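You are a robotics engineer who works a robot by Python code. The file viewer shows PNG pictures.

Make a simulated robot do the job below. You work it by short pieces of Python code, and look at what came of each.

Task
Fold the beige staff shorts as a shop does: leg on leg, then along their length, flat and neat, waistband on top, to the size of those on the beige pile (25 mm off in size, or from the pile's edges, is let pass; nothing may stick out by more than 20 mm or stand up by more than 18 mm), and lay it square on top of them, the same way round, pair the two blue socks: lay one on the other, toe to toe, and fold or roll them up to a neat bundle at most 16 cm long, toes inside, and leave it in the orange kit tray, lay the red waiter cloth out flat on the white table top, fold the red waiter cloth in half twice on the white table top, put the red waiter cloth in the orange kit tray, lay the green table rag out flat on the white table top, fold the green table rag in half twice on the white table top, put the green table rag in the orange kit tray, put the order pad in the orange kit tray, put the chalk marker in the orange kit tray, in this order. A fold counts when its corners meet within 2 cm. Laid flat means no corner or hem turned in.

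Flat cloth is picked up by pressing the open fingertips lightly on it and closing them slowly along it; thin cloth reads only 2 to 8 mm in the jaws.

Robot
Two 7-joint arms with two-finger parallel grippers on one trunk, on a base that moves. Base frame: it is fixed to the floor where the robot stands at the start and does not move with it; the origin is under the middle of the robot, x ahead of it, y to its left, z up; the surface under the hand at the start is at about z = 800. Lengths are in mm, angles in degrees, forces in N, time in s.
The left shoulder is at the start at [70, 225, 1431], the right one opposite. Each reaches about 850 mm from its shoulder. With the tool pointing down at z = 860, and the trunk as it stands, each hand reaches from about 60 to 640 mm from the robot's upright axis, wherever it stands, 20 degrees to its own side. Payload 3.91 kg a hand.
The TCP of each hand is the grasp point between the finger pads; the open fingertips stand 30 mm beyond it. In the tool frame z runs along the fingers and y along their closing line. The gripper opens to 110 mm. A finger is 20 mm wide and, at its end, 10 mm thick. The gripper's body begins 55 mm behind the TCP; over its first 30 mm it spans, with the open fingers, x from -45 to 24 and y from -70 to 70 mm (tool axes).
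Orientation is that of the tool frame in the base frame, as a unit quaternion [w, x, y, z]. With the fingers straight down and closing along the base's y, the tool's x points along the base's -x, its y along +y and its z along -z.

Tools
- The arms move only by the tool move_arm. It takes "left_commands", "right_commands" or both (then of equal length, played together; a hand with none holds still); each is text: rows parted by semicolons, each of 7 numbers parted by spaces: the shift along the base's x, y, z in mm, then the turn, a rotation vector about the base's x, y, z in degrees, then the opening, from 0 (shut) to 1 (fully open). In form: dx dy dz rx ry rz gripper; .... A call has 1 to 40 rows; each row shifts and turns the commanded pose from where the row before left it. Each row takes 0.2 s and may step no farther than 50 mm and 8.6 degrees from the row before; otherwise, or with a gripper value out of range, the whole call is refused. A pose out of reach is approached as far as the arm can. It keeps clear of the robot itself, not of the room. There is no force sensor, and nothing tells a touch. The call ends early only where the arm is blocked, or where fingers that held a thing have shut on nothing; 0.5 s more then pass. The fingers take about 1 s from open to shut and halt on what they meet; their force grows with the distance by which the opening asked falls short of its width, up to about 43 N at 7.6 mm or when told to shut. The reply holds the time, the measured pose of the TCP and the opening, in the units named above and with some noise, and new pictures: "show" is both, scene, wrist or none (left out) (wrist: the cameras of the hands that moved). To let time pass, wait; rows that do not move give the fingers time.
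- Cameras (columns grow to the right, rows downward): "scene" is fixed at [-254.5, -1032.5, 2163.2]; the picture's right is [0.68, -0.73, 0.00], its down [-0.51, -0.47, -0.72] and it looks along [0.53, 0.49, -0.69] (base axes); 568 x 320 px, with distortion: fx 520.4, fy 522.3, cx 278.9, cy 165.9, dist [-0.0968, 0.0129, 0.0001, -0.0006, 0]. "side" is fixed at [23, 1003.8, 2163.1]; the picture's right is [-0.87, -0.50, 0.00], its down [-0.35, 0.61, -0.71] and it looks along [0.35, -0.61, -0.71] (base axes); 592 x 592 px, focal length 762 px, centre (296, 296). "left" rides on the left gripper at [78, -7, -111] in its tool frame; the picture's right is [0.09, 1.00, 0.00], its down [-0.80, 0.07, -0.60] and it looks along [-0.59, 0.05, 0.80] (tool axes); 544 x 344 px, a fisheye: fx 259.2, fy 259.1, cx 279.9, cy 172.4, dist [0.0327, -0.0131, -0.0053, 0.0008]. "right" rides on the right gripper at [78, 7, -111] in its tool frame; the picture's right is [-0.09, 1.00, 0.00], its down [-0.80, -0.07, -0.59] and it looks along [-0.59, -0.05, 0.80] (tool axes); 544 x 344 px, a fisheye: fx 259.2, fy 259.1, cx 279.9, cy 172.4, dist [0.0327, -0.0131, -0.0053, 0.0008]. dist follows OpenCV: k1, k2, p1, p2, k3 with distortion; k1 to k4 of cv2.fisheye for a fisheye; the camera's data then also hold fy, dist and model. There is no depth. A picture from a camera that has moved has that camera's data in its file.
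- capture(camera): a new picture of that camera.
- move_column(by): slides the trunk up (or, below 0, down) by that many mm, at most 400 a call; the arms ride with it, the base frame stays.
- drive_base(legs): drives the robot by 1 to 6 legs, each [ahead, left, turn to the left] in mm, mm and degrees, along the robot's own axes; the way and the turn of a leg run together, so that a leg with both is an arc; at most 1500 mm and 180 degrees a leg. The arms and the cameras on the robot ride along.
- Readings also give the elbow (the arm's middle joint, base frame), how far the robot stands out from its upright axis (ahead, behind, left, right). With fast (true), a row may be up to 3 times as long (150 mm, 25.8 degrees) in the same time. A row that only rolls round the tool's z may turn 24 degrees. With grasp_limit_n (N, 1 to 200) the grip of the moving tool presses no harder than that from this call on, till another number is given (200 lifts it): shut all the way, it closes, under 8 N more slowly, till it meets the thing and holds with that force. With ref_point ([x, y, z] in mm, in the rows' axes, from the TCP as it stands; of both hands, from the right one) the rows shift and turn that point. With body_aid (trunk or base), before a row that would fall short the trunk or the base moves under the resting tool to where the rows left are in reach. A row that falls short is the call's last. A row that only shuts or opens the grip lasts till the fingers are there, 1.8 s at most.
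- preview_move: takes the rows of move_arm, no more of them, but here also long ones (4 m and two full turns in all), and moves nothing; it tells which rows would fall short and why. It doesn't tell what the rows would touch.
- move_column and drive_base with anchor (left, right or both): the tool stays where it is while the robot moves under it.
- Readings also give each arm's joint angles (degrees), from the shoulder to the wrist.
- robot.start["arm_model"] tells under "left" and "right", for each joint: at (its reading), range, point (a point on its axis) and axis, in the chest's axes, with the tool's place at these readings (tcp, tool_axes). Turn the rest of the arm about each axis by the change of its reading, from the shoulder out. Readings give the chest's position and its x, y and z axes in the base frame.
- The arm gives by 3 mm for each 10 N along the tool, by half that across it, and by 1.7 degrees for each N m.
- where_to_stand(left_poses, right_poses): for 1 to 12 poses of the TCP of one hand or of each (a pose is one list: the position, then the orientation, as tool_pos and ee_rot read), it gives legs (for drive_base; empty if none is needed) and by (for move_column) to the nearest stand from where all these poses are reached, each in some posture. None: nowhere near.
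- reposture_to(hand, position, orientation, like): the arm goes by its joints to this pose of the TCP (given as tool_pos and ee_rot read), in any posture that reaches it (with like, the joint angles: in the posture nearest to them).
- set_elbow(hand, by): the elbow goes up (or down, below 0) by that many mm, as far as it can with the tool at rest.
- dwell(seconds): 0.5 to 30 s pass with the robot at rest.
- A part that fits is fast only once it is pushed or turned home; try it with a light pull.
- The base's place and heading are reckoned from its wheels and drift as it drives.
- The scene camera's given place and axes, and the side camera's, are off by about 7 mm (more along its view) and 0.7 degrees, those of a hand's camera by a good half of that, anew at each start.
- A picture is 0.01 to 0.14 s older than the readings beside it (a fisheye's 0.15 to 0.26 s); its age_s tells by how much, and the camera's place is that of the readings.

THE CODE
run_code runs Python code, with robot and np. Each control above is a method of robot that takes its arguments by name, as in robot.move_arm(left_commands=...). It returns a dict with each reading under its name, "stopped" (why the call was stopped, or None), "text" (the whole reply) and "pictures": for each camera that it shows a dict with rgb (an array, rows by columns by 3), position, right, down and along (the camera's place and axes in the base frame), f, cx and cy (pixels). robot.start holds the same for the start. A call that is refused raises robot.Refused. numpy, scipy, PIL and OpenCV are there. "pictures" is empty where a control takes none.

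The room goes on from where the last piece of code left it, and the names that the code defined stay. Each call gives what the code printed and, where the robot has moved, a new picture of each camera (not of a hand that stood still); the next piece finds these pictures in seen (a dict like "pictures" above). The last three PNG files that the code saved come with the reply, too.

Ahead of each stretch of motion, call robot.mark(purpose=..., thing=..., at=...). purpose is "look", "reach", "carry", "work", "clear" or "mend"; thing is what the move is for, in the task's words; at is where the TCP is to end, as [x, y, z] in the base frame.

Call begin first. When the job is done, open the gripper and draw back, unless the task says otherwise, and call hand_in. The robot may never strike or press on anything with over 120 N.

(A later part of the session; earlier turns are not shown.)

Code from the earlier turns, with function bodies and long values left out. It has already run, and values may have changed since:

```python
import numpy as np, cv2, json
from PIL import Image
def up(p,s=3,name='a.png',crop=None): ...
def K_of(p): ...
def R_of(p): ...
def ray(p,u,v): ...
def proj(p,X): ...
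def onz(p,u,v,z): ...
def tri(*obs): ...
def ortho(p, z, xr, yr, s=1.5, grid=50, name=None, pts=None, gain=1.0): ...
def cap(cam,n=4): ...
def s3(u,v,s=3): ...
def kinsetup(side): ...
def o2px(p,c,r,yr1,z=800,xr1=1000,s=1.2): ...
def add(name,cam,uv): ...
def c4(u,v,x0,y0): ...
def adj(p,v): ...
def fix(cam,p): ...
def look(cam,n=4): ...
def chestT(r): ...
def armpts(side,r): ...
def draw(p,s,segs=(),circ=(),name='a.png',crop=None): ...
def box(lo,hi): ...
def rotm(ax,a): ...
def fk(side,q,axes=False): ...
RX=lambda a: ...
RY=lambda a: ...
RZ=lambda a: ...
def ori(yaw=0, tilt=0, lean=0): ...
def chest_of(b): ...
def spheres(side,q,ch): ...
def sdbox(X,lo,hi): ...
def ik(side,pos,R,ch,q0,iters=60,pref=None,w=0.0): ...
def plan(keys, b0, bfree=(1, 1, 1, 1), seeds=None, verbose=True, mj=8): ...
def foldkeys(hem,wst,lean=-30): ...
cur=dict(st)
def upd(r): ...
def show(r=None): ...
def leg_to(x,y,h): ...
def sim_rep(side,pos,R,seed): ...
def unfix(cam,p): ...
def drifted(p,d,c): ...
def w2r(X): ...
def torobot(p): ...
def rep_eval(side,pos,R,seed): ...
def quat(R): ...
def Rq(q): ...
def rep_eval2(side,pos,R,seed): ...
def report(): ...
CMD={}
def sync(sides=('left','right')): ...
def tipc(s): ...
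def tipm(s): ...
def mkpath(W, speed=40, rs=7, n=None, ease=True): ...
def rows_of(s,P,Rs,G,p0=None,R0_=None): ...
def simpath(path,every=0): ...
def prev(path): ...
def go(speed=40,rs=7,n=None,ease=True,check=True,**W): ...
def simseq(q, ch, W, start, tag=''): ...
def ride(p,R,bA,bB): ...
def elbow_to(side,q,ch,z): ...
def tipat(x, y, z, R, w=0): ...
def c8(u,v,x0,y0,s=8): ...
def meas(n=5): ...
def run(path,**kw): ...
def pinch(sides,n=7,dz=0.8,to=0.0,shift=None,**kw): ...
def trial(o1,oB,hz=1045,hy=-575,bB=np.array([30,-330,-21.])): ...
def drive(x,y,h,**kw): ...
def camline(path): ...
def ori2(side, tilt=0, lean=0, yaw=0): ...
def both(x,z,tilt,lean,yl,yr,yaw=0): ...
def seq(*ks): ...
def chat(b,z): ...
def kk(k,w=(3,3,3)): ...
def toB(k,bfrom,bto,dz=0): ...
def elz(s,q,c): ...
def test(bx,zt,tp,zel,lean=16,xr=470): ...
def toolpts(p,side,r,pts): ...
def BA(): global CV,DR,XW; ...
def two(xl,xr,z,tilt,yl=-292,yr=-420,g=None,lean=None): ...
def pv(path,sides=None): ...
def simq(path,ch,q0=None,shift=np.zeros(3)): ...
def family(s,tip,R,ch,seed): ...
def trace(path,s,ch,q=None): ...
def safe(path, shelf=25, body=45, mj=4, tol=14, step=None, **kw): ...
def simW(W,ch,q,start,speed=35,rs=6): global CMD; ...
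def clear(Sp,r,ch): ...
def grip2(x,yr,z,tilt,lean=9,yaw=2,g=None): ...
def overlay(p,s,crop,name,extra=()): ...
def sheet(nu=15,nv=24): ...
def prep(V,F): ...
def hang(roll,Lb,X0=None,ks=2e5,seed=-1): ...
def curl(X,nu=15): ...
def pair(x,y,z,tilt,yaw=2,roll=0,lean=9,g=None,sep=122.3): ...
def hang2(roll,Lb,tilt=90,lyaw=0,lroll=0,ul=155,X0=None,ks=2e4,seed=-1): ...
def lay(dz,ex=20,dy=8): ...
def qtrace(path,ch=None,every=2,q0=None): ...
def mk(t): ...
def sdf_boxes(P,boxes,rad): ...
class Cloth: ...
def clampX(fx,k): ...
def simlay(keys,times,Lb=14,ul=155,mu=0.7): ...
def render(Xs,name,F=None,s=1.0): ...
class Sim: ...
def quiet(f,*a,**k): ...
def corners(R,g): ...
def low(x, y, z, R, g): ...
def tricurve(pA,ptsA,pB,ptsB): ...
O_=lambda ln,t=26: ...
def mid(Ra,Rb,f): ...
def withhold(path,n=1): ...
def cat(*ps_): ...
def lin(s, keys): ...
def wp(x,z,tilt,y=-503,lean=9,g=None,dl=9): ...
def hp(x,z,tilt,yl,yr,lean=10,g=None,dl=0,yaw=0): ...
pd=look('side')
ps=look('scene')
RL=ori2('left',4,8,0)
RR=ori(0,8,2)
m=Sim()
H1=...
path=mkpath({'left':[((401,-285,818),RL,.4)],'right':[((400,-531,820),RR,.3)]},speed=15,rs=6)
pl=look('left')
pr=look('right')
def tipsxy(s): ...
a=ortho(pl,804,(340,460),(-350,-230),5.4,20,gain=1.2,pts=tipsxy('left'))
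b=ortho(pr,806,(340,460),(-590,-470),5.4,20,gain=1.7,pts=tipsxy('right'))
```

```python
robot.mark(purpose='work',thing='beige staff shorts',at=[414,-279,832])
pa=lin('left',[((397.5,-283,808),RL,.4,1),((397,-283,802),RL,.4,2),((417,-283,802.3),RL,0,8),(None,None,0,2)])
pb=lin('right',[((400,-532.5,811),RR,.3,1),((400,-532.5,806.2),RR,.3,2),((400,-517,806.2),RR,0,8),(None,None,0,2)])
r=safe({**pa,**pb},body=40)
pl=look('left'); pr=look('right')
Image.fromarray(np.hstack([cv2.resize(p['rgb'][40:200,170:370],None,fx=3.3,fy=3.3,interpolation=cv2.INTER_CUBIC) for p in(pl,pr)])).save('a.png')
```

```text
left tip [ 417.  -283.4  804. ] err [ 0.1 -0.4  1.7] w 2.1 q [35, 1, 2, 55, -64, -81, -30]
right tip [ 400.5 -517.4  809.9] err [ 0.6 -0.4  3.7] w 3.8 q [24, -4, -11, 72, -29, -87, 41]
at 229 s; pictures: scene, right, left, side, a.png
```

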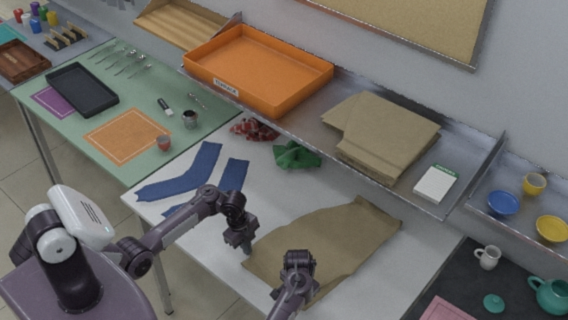

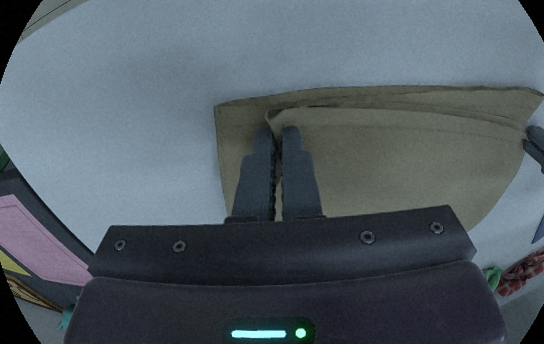

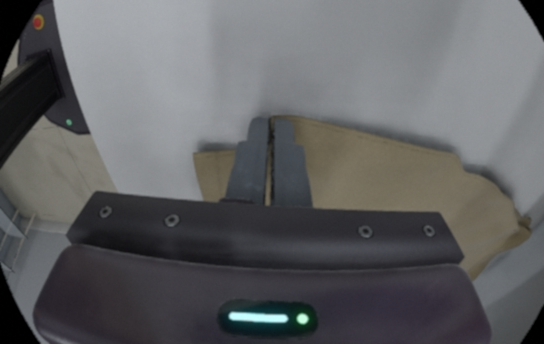

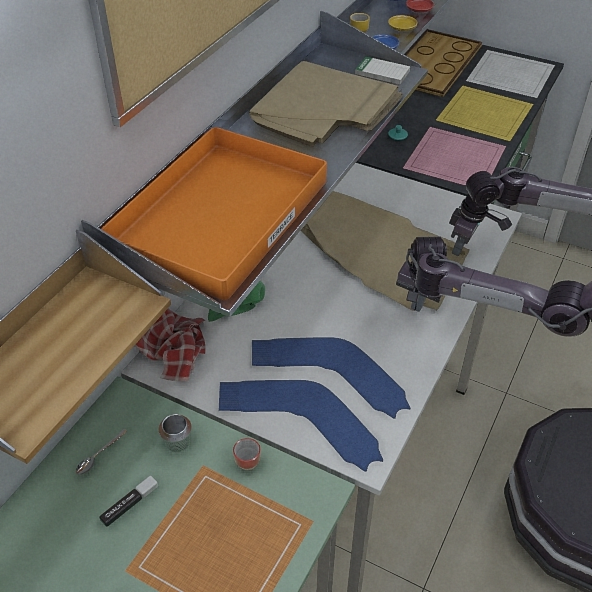

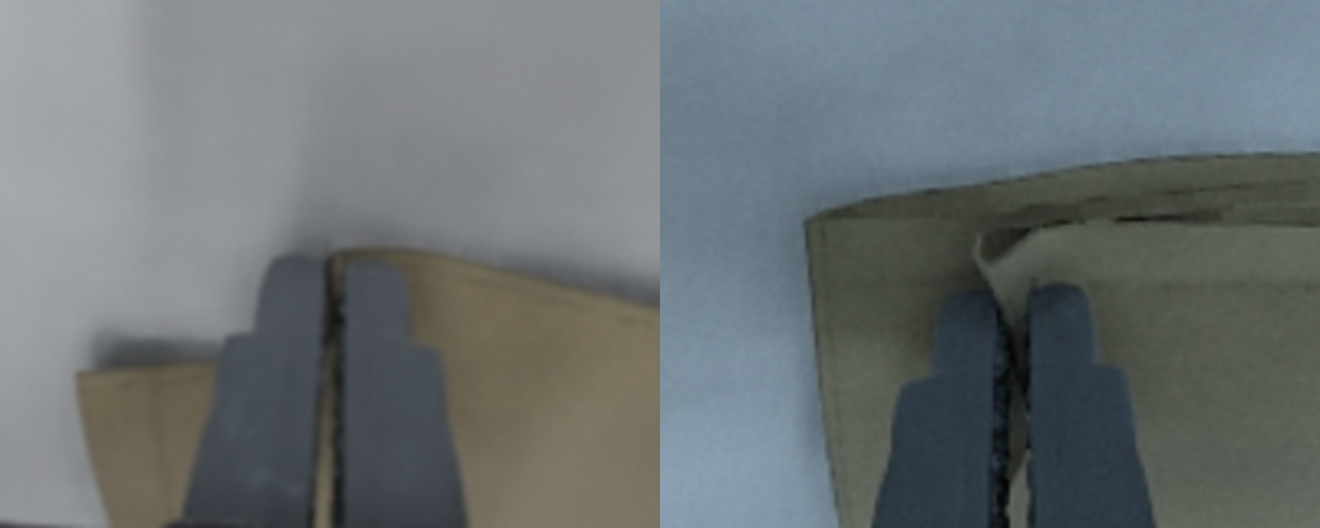

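```python
robot.mark(purpose='work',thing='beige staff shorts',at=[388,-303,840])
W={'left':[((415,-287,828),ori2('left',8,8,1),0),((402,-303,848),ori2('left',10,8,3),0),((391,-308,811),ori2('left',8,8,4),0)],'right':[((402,-521,832),ori(1,12,2),0),((401,-539,850),ori(3,14,6),0),((393,-542,813),ori(4,12,10),0)]}
path=mkpath(W,speed=14,rs=5); print(simq(path,chestT(cur)))
r=safe(path,body=38)
pl=look('left'); pr=look('right'); ps=look('scene'); pd=look('side')
a=ortho(pl,805,(330,470),(-370,-250),5.4,20,gain=1.2,pts=tipsxy('left')); b=ortho(pr,806,(330,470),(-600,-480),5.4,20,gain=1.7,pts=tipsxy('right'))
Image.fromarray(np.hstack([a,b])).save('a.png')
Image.fromarray(np.hstack([ortho(p,807,(300,880),(-640,-240),1.7,50,gain=1.2) for p in (ps,pd)])).save('b.png')
```

```text
{'left': ([185, 78, 413, 58], 14, 0, [26, 0, -1, 68, -64, -82, -22]), 'right': ([211, 78, 472, 35], 16, 0, [18, -7, 2, 78, -36, -84, 33])}
{'left': ([185, 78, 413, 58], 14, 0, [26, 0, -1, 68, -64, -82, -22]), 'right': ([211, 78, 472, 35], 16, 0, [18, -7, 2, 78, -36, -84, 33])}
Traceback (most recent call last):
  File "code140", line 4, in <module>
    r=safe(path,body=38)
  File "code59", line 6, in safe
    if bad: print(o); raise RuntimeError('margins')
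                      ^^^^^^^^^^^^^^^^^^^^^^^^^^^^^
RuntimeError: margins
at 229 s; pictures: none, as the robot has not moved
```

```python
W['right']=[((402,-521,832),ori(1,13,2),0),((401,-539,850),ori(3,16,2),0),((393,-542,814),ori(4,15,2),0)]
path=mkpath(W,speed=14,rs=5); print(simq(path,chestT(cur)))
r=safe(path,body=38)
def hemview(z=805):
    global pl,pr,ps,pd
    pl=look('left'); pr=look('right'); ps=look('scene'); pd=look('side')
    a=ortho(pl,z,(330,470),(-370,-250),5.4,20,gain=1.2,pts=tipsxy('left')); b=ortho(pr,z,(330,470),(-600,-480),5.4,20,gain=1.7,pts=tipsxy('right'))
    Image.fromarray(np.hstack([a,b])).save('a.png')
    Image.fromarray(np.hstack([ortho(p,807,(300,880),(-640,-240),1.7,50,gain=1.2) for p in (ps,pd)])).save('b.png')
hemview()
```

```text
{'left': ([185, 78, 413, 58], 14, 0, [26, 0, -1, 68, -64, -82, -22]), 'right': ([212, 86, 472, 50], 19, 0, [18, 1, -11, 81, -31, -82, 40])}
left tip [ 391.1 -308.2  810.7] err [ 0.1 -0.3 -0.3] w 2.1 q [26, -1, 0, 70, -65, -82, -21]
right tip [ 393.2 -542.3  814.2] err [ 0.3 -0.3  0.2] w 2.7 q [17, 1, -11, 82, -31, -82, 39]
at 231 s; pictures: scene, right, left, side, a.png, b.png
```

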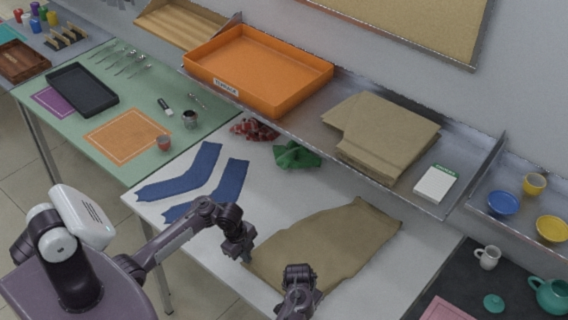

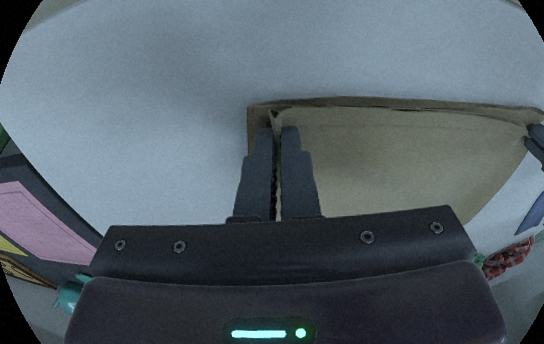

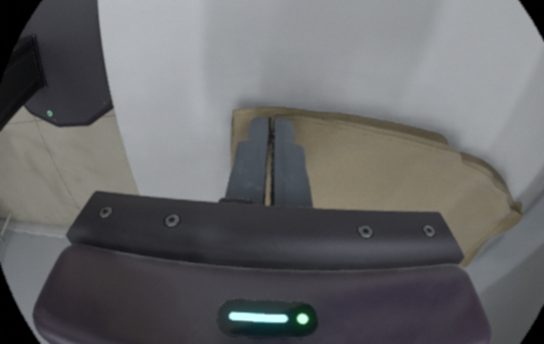

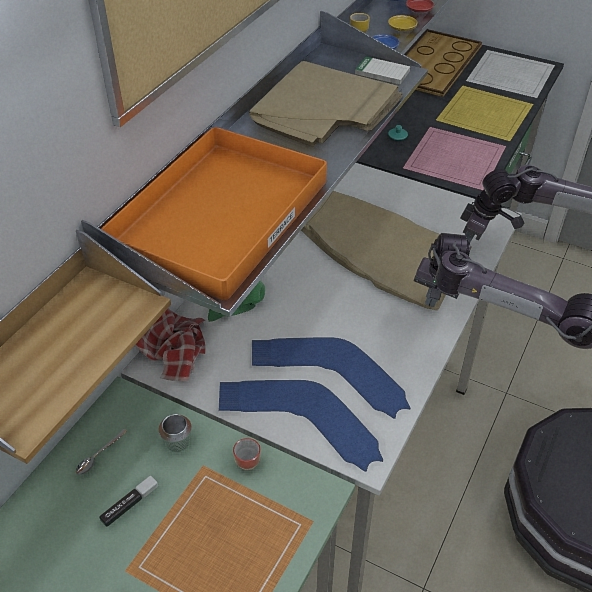

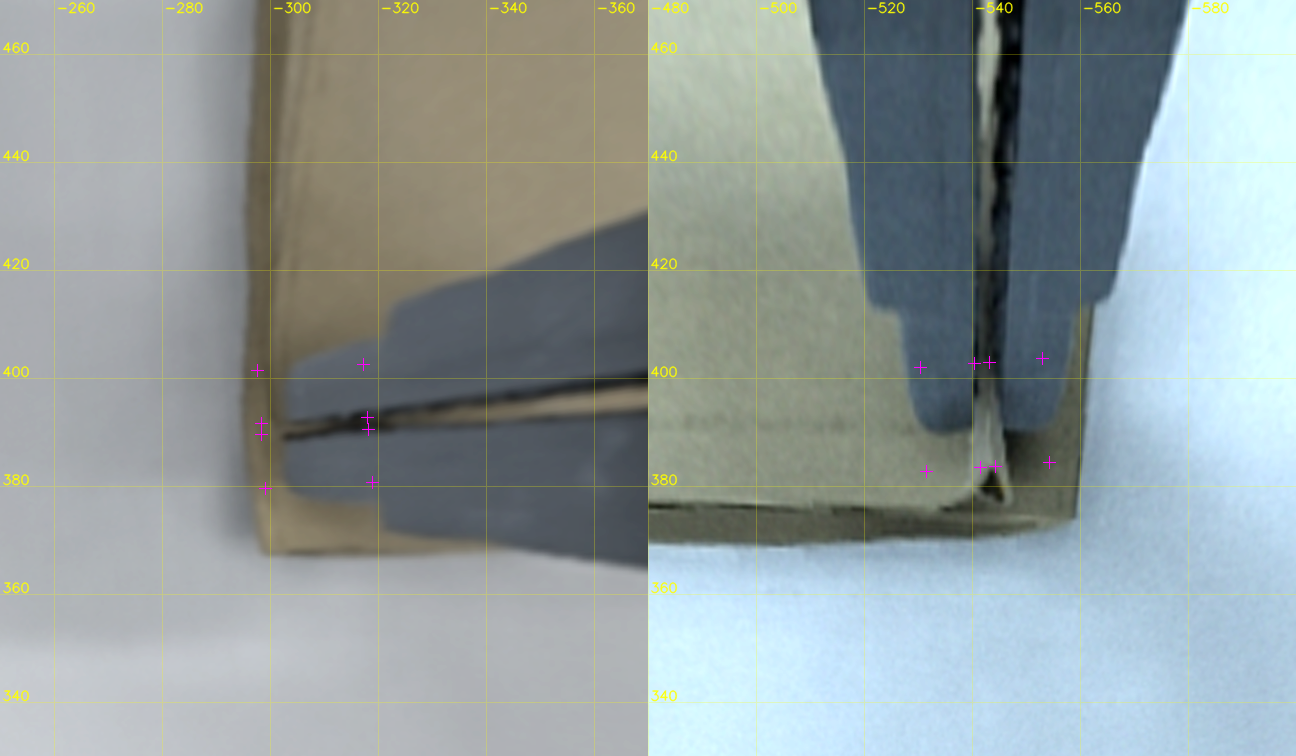

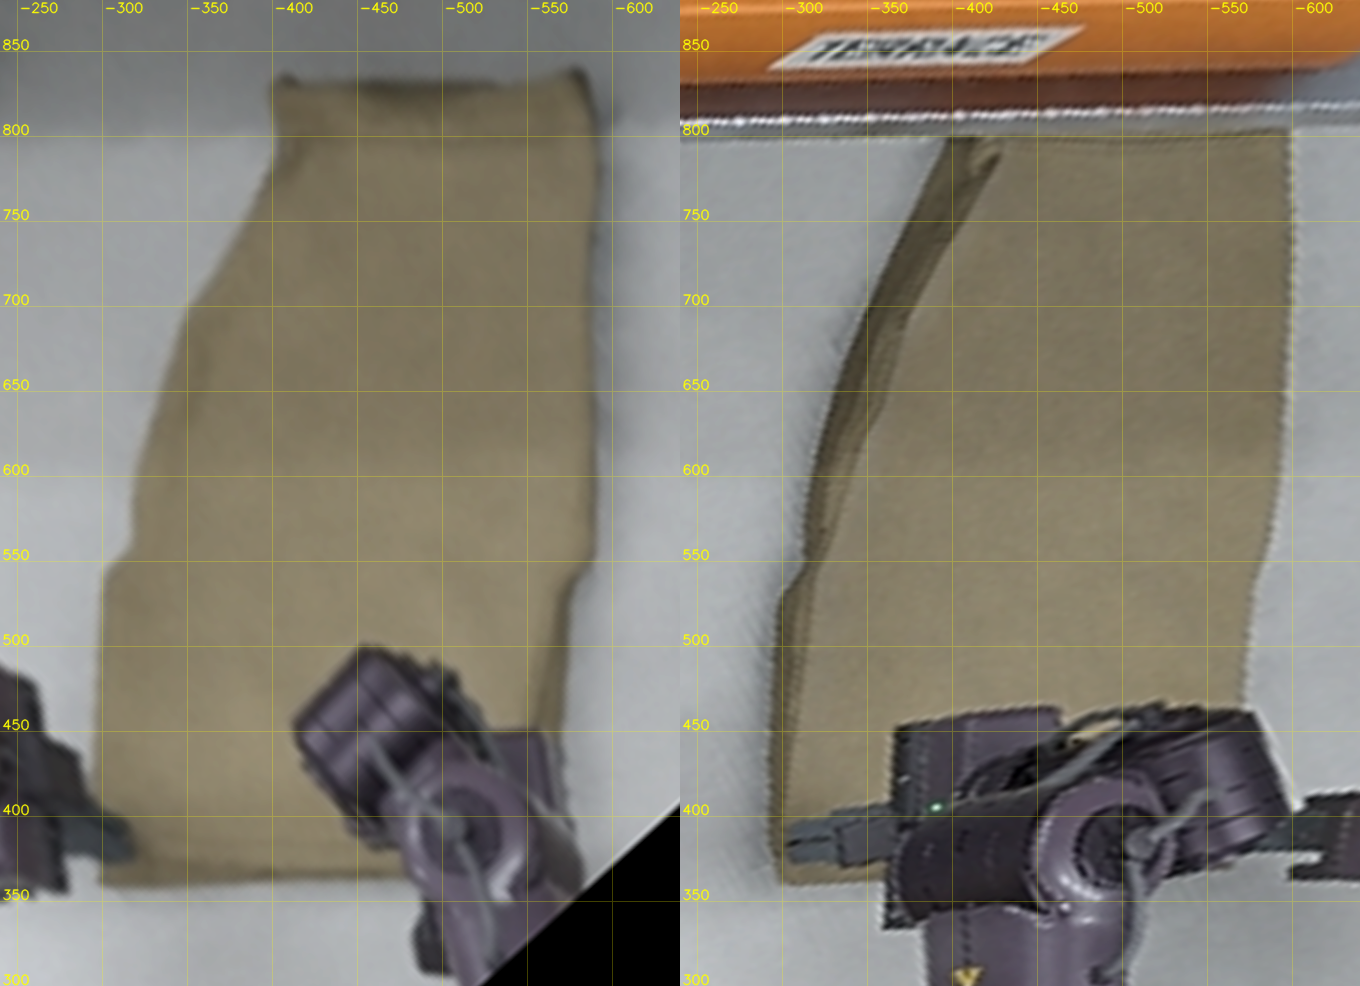

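```python
RL6=ori2('left',7,8,0); RR6=ori2('right',7,8,0); Ra=CMD['right'][1]
W={'left':[((384,-308,812),None,.16),((374,-310,818),ori2('left',8,8,2),.36),((374,-312,824),RL6,.42),((374,-312,820),RL6,.42)],
   'right':[((393,-548,815),None,.14),((391,-560,832),None,.22),((382,-548,848),mid(Ra,RR6,.5),.36),((378,-538,822),RR6,.42)]}
path=mkpath(W,speed=[6,12,20,20],rs=8.4); print(len(path['left'][0]),simq(path,chestT(cur)))
robot.mark(purpose='reach',thing='beige staff shorts',at=[371,-308,833])
r=safe(path,body=38); report(); hemview(806)
```

```text
15 {'left': ([222, 79, 449, 50], 11, 0, [25, -5, 6, 71, -72, -88, -22]), 'right': ([221, 86, 456, 37], 9, 0, [27, -4, 2, 69, -75, -86, -16])}
{'left': ([222, 79, 449, 50], 11, 0, [25, -5, 6, 71, -72, -88, -22]), 'right': ([221, 86, 456, 37], 9, 0, [27, -4, 2, 69, -75, -86, -16])}
Traceback (most recent call last):
  File "code142", line 6, in <module>
    r=safe(path,body=38); report(); hemview(806)
  File "code59", line 6, in safe
    if bad: print(o); raise RuntimeError('margins')
                      ^^^^^^^^^^^^^^^^^^^^^^^^^^^^^
RuntimeError: margins
at 231 s; pictures: none, as the robot has not moved
```

```python
r=safe(path,body=30); report(); hemview(806)
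```

```text
left tip [ 373.7 -312.7  820. ] err [-0.3 -0.9  0. ] w 46.0 q [23, -6, 7, 74, -69, -90, -26]
right tip [ 378.4 -538.1  822.6] err [ 0.4 -0.1  0.6] w 45.4 q [24, -6, 5, 73, -69, -90, -23]
left shelf,table,wall,body [229, 90, 464, 45] elbow [26.0, -241.0, 1012.0]
right shelf,table,wall,body [223, 94, 459, 44] elbow [35.0, -628.0, 1015.0]
arms 156
at 236 s; pictures: scene, right, left, side, a.png, b.png
```

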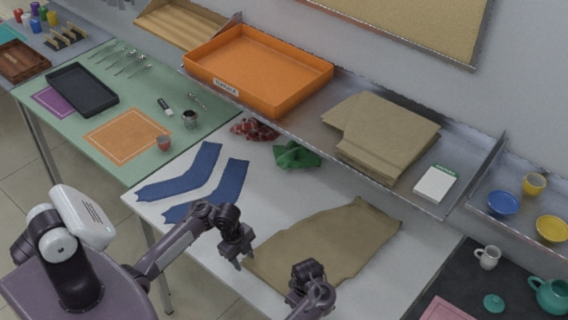

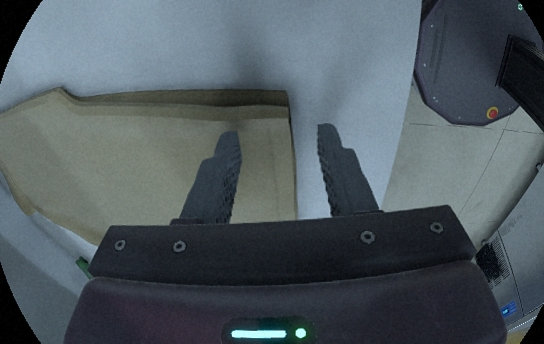

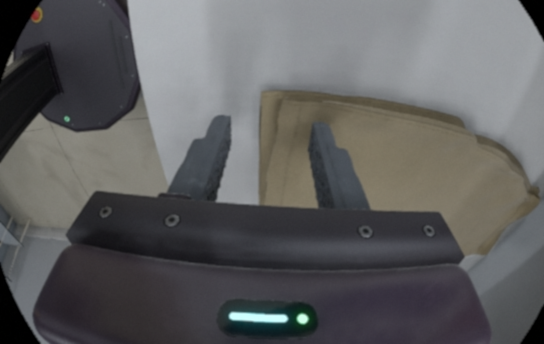

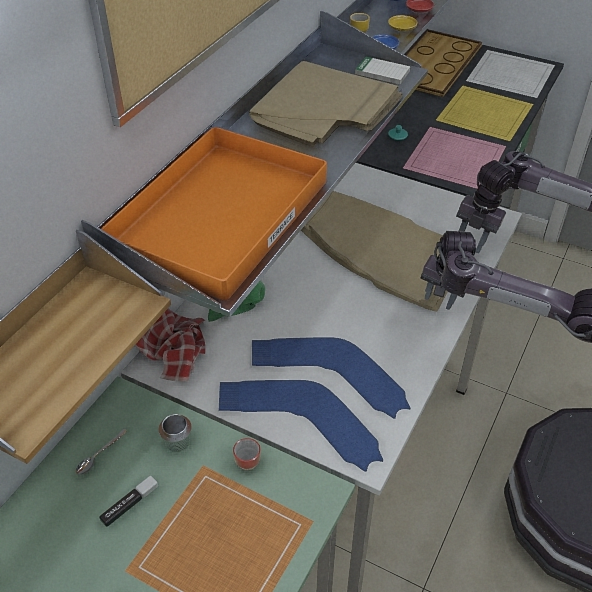

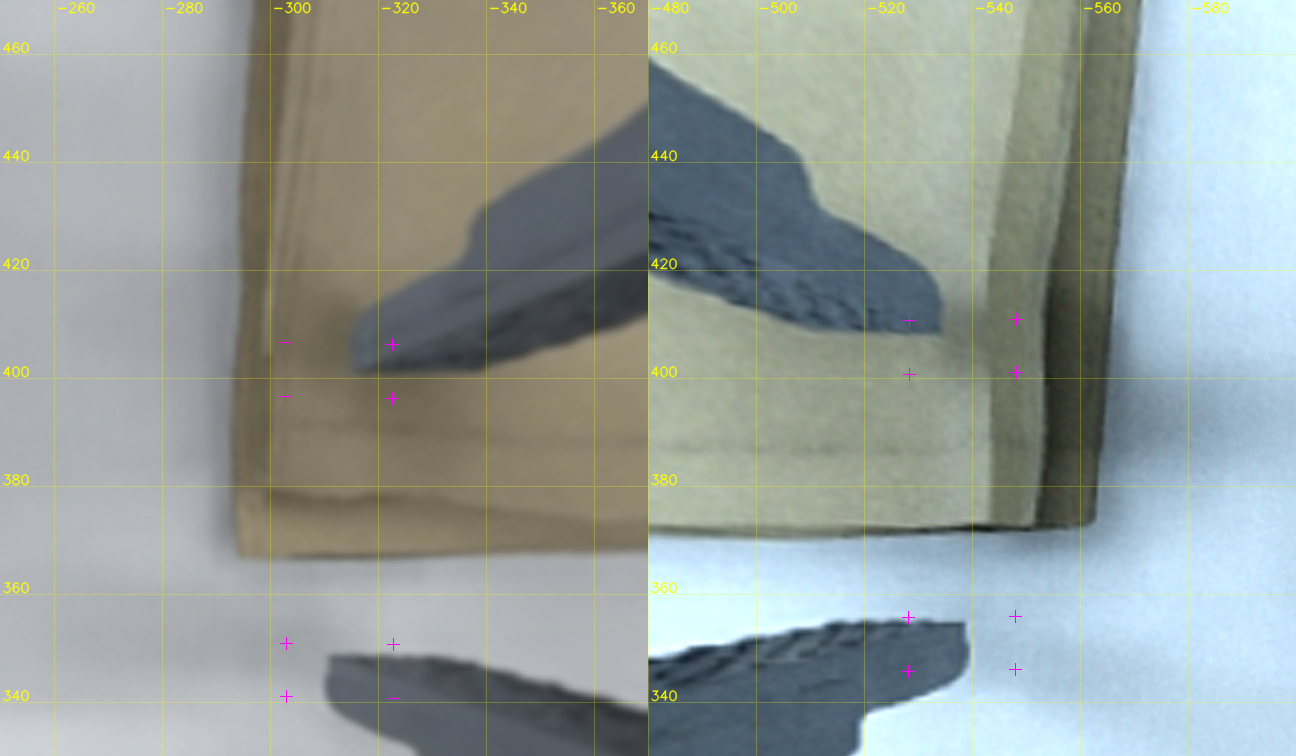

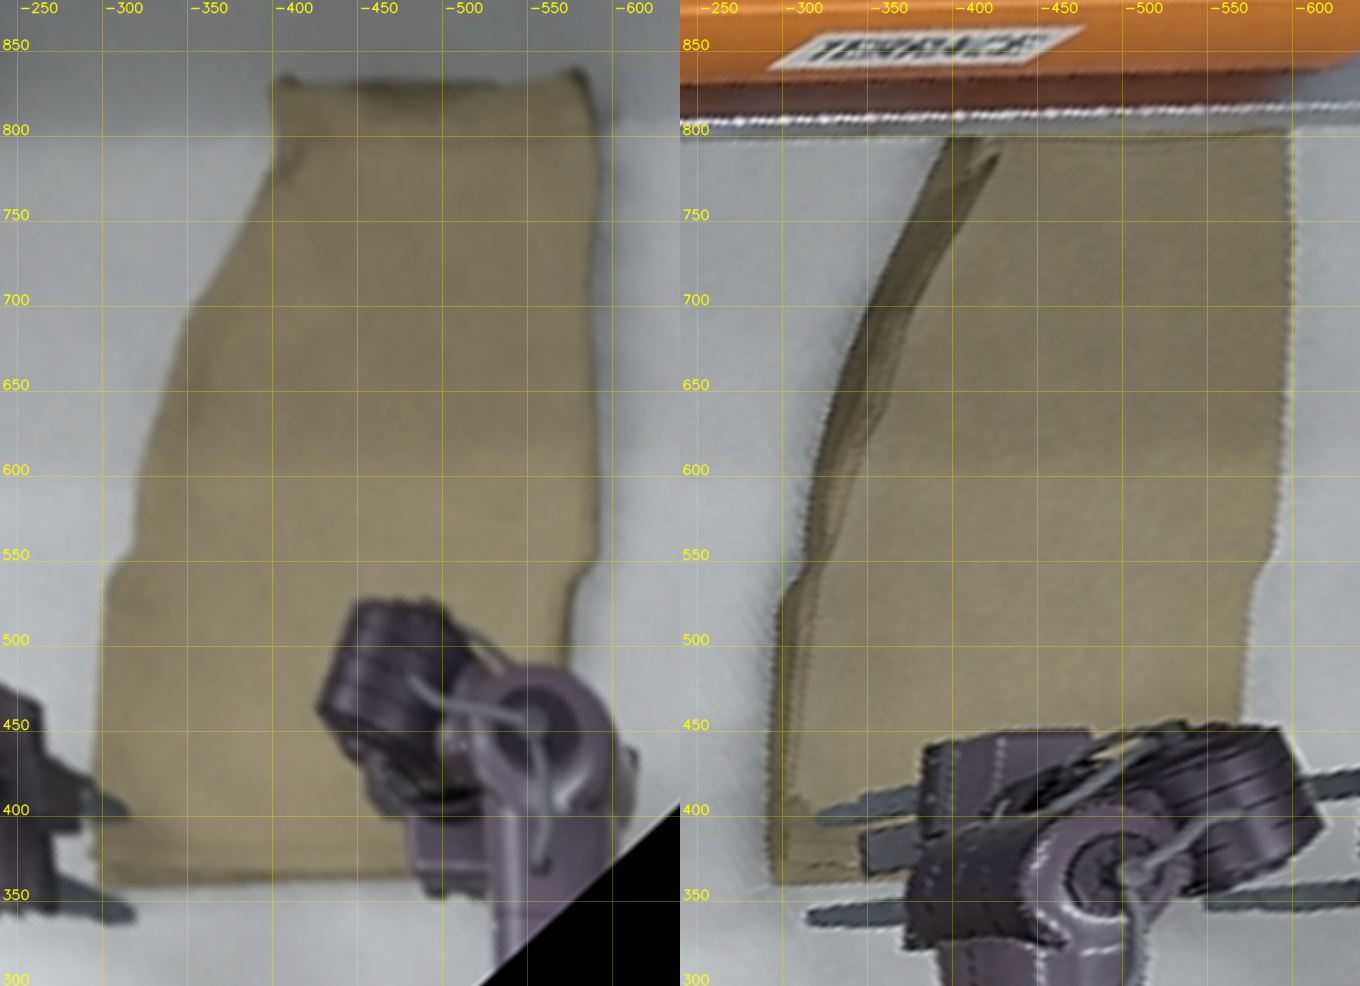

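```python
robot.mark(purpose='work',thing='beige staff shorts',at=[396,-309,834])
pa=lin('left',[((381,-313,811),RL6,.42,1),((381,-313,803.2),RL6,.42,2),((400,-313,804.2),ori2('left',8,8,0),0,9),(None,None,0,1)])
pb=lin('right',[((381,-536,811),RR6,.42,1),((381,-536,803.2),RR6,.42,2),((400,-536,804.2),ori2('right',8,8,0),0,9),(None,None,0,1)])
r=safe({**pa,**pb},body=30)
def jaws():
    global pl,pr
    pl=look('left'); pr=look('right')
    Image.fromarray(np.hstack([cv2.resize(p['rgb'][40:210,170:370],None,fx=3.3,fy=3.3,interpolation=cv2.INTER_CUBIC) for p in(pl,pr)])).save('a.png')
jaws()
```

```text
left tip [ 399.8 -314.2  805.8] err [-0.3 -1.3  1.6] w 5.2 q [27, 0, -2, 67, -61, -81, -28]
right tip [ 400.4 -535.8  807.6] err [0.3 0.3 3.4] w 5.5 q [28, -1, -4, 66, -62, -80, -24]
at 238 s; pictures: scene, right, left, side, a.png
```

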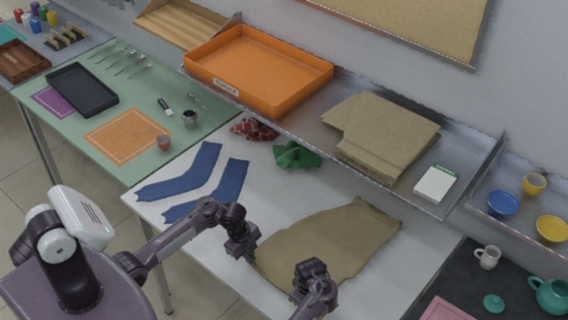

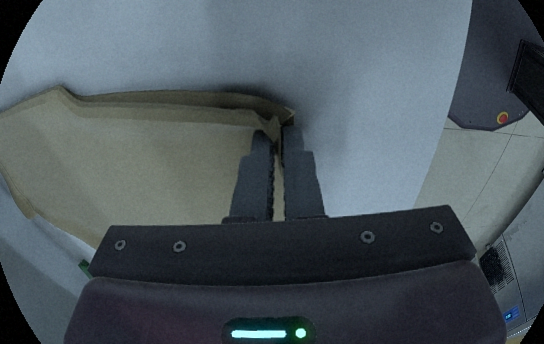

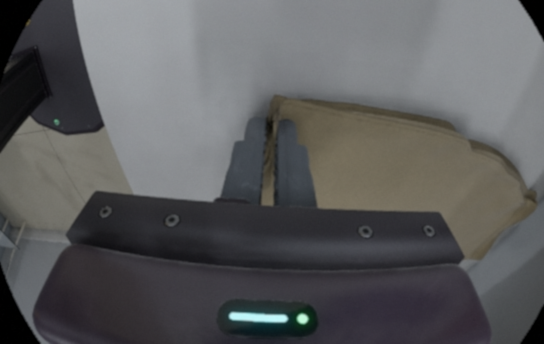

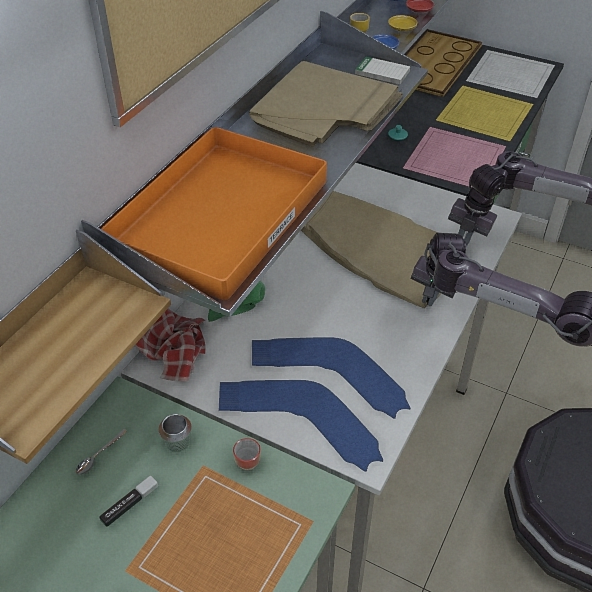

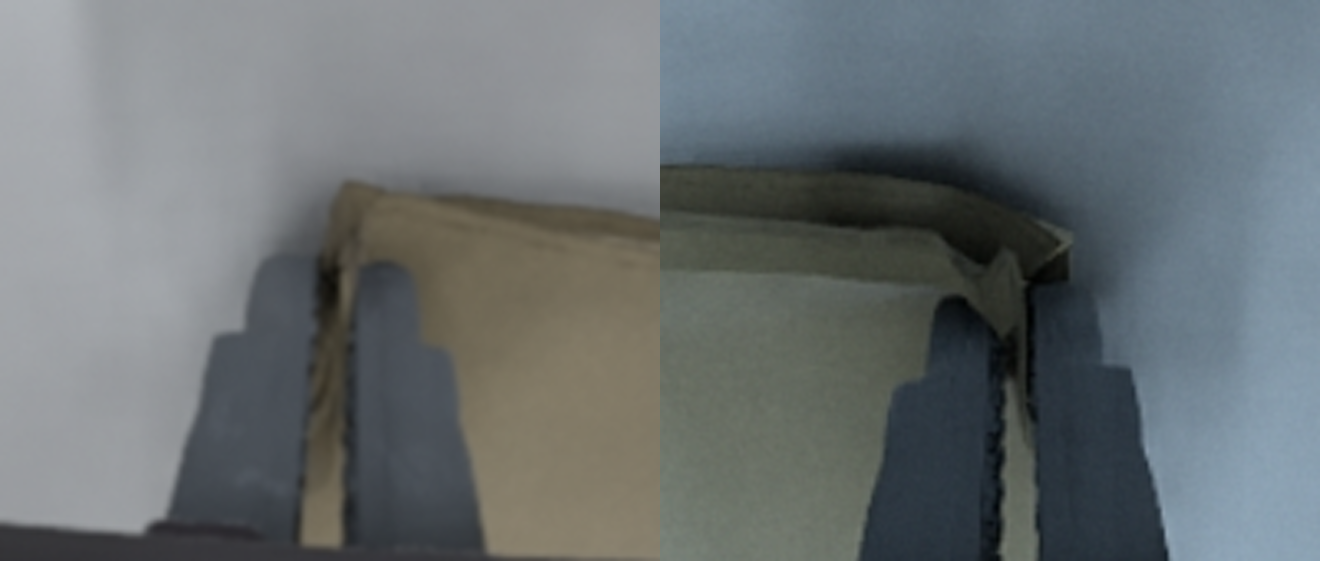

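```python
YL,YR=-313,-536
m=Sim()
m.arms(seq(hp(392,830,16,YL,YR,8),hp(345,870,28,YL,YR,8)),'lift')
m.drive(-285,-437.5)
m.arms(seq(hp(170,895,32,YL,YR,8),hp(122,905,32,YL,YR,8)),'drag')
m.arms(seq(hp(200,960,36,YL,YR,8),hp(290,965,36,YL,YR,8),hp(380,880,32,YL,YR,8),hp(420,822,28,YL,YR,8)),'fold')
m.arms(seq(hp(450,835,30,YL,YR,8),hp(420,875,36,YL,YR,8),hp(260,860,60,-340,-567,8),hp(235,812,78,-340,-567,8),hp(288,808,80,-340,-567,8)),'grip')
```

```text
lift l [345, -313, 870] ([221, 78, 444, 68], 22, 0, [6, 12, -11, 105, -55, -72, -21]) elb [-58, -151, 988] gap 154
lift r [345, -536, 870] ([221, 78, 444, 66], 22, 0, [8, 14, -16, 105, -54, -72, -18]) elb [-44, -727, 993] gap 154
drive l [237, -314, 870] ([277, 99, 546, 94], 29, 0, [6, 12, -11, 105, -55, -72, -21]) elb [-166, -152, 988] gap 154
drive r [237, -537, 870] ([275, 99, 546, 98], 30, 0, [8, 14, -16, 105, -54, -72, -18]) elb [-152, -728, 993] gap 154
drag l [122, -313, 905] ([378, 99, 661, 96], 12, 0, [-14, 22, -12, 132, -52, -73, -15]) elb [-265, -103, 1002] gap 154
drag r [122, -536, 905] ([378, 99, 661, 99], 12, 0, [-10, 26, -20, 131, -48, -74, -10]) elb [-240, -787, 1007] gap 154
fold l [420, -313, 822] ([231, 62, 459, 43], 12, 0, [40, 9, -25, 52, -34, -52, -39]) elb [-11, -171, 1063] gap 161
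fold r [420, -536, 822] ([231, 62, 459, 59], 13, 0, [40, 8, -27, 52, -33, -52, -37]) elb [-7, -692, 1063] gap 161
grip l [288, -340, 808] ([202, 66, 439, 99], 30, 0, [12, 24, -66, 76, 46, -7, -51]) elb [-150, -105, 1005] gap 159
grip r [288, -567, 808] ([202, 66, 439, 99], 29, 0, [9, 29, -61, 79, 44, -5, -50]) elb [-160, -791, 1013] gap 159
at 238 s; pictures: none, as the robot has not moved
```

```python
robot.mark(purpose='work',thing='beige staff shorts',at=[150,-310,920])
path=mkpath(seq(hp(394,828,16,YL,YR,8),hp(345,868,28,YL,YR,8)),speed=[16,24],rs=6); r=safe(path,body=35)
r=drive(-288,-437.5,0.4)
yl,yr=tipm('left')[1],tipm('right')[1]; print(tipm('left'),tipm('right'))
path=mkpath(seq(hp(160,895,32,YL,YR,8)),speed=22,rs=6); r=safe(path)
def tableview(xr=(200,700),yr=(-660,-240),z=807,s=1.7):
    global ps,pd
    ps=look('scene'); pd=look('side')
    Image.fromarray(np.hstack([ortho(p,z,xr,yr,s,50,gain=1.2) for p in (ps,pd)])).save('b.png')
tableview()
```

```text
left tip [ 345.4 -313.6  867.5] err [ 0.5 -0.9 -0.4] w 3.6 q [6, 12, -11, 105, -55, -72, -21]
right tip [ 345.8 -535.6  869.2] err [0.9 0.3 1.3] w 3.1 q [8, 13, -15, 105, -54, -72, -17]
left [218.5, -311.6, 894.5] w 3.6 q [6.4, 12.3, -11.4, 105.5, -54.8, -72.1, -21.1]
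right [218.5, -542.3, 895.0] w 3.1 q [7.9, 13.8, -15.9, 105.3, -53.3, -72.3, -17.4]
base [-293.2, -434.9, 0.4] chest [-286.9, -437.3, 1278.5] t 242.2
[ 232.39931163 -315.68408348  868.22968599] [ 232.43365923 -538.1759868   868.75413069]
left tip [ 160.1 -313.6  895.2] err [ 0.  -0.7  0.2] w 3.6 q [-7, 20, -13, 124, -52, -72, -17]
right tip [ 159.9 -535.8  895.3] err [-0.2  0.2  0.3] w 2.9 q [-3, 23, -20, 124, -49, -73, -12]
at 244 s; pictures: scene, right, left, side, b.png
```

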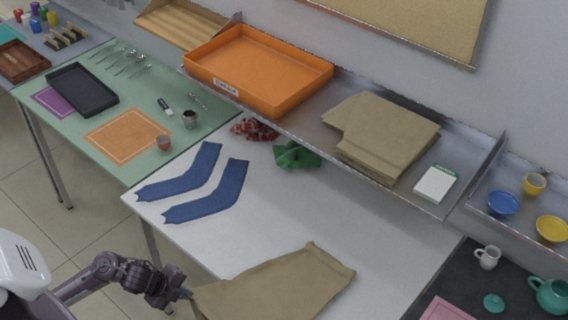

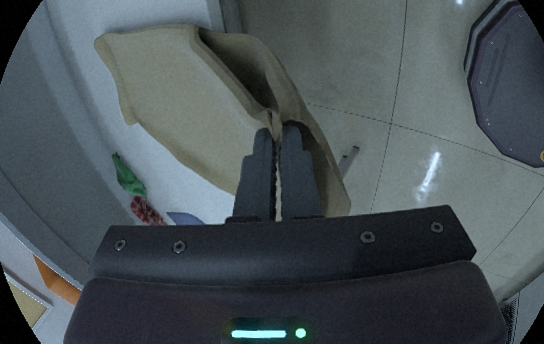

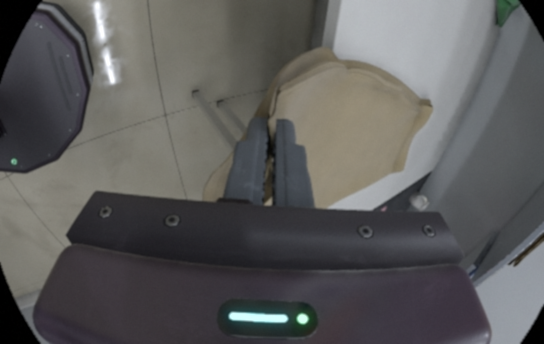

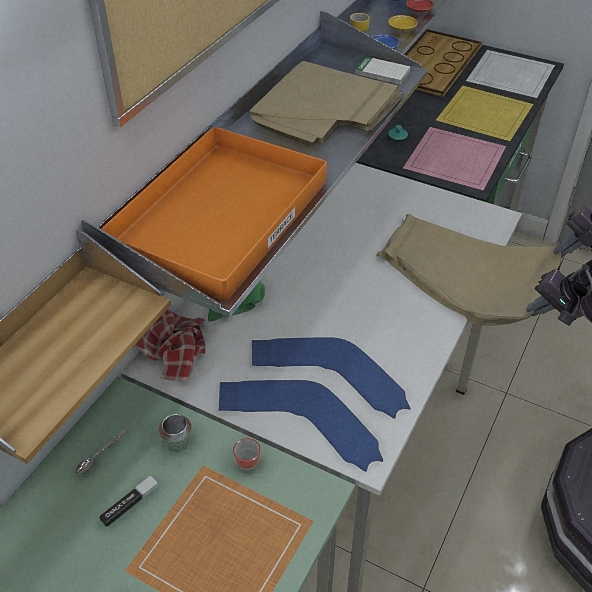

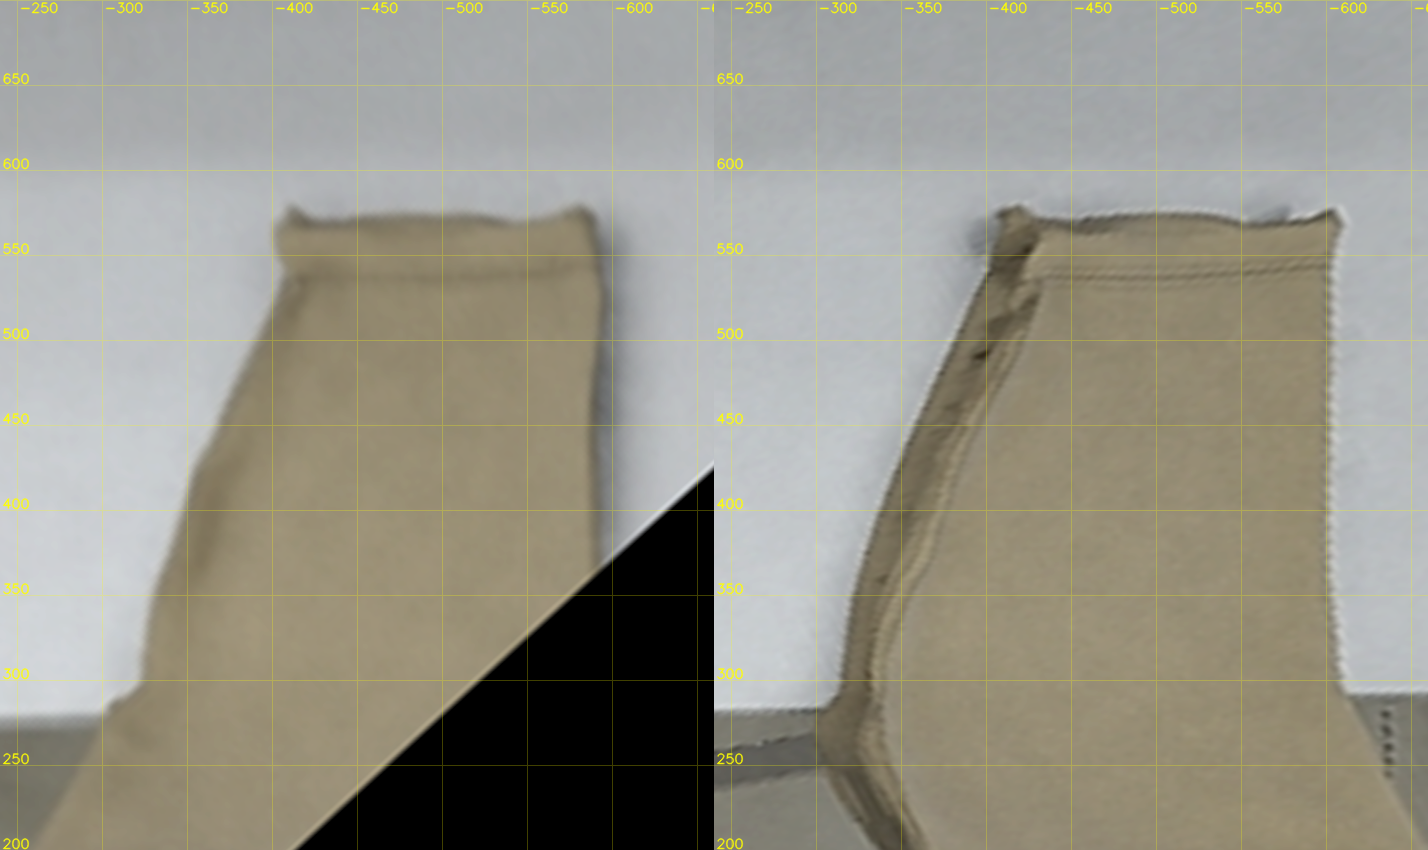

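```python
pl=look('left'); pr=look('right')
up(pr,5,'a.png',(170,10,390,225)); up(pl,5,'b.png',(170,30,390,225)); up(pd,8,'c.png',(450,225,592,345))
```

```text
at 244 s; pictures: a.png, b.png, c.png
```

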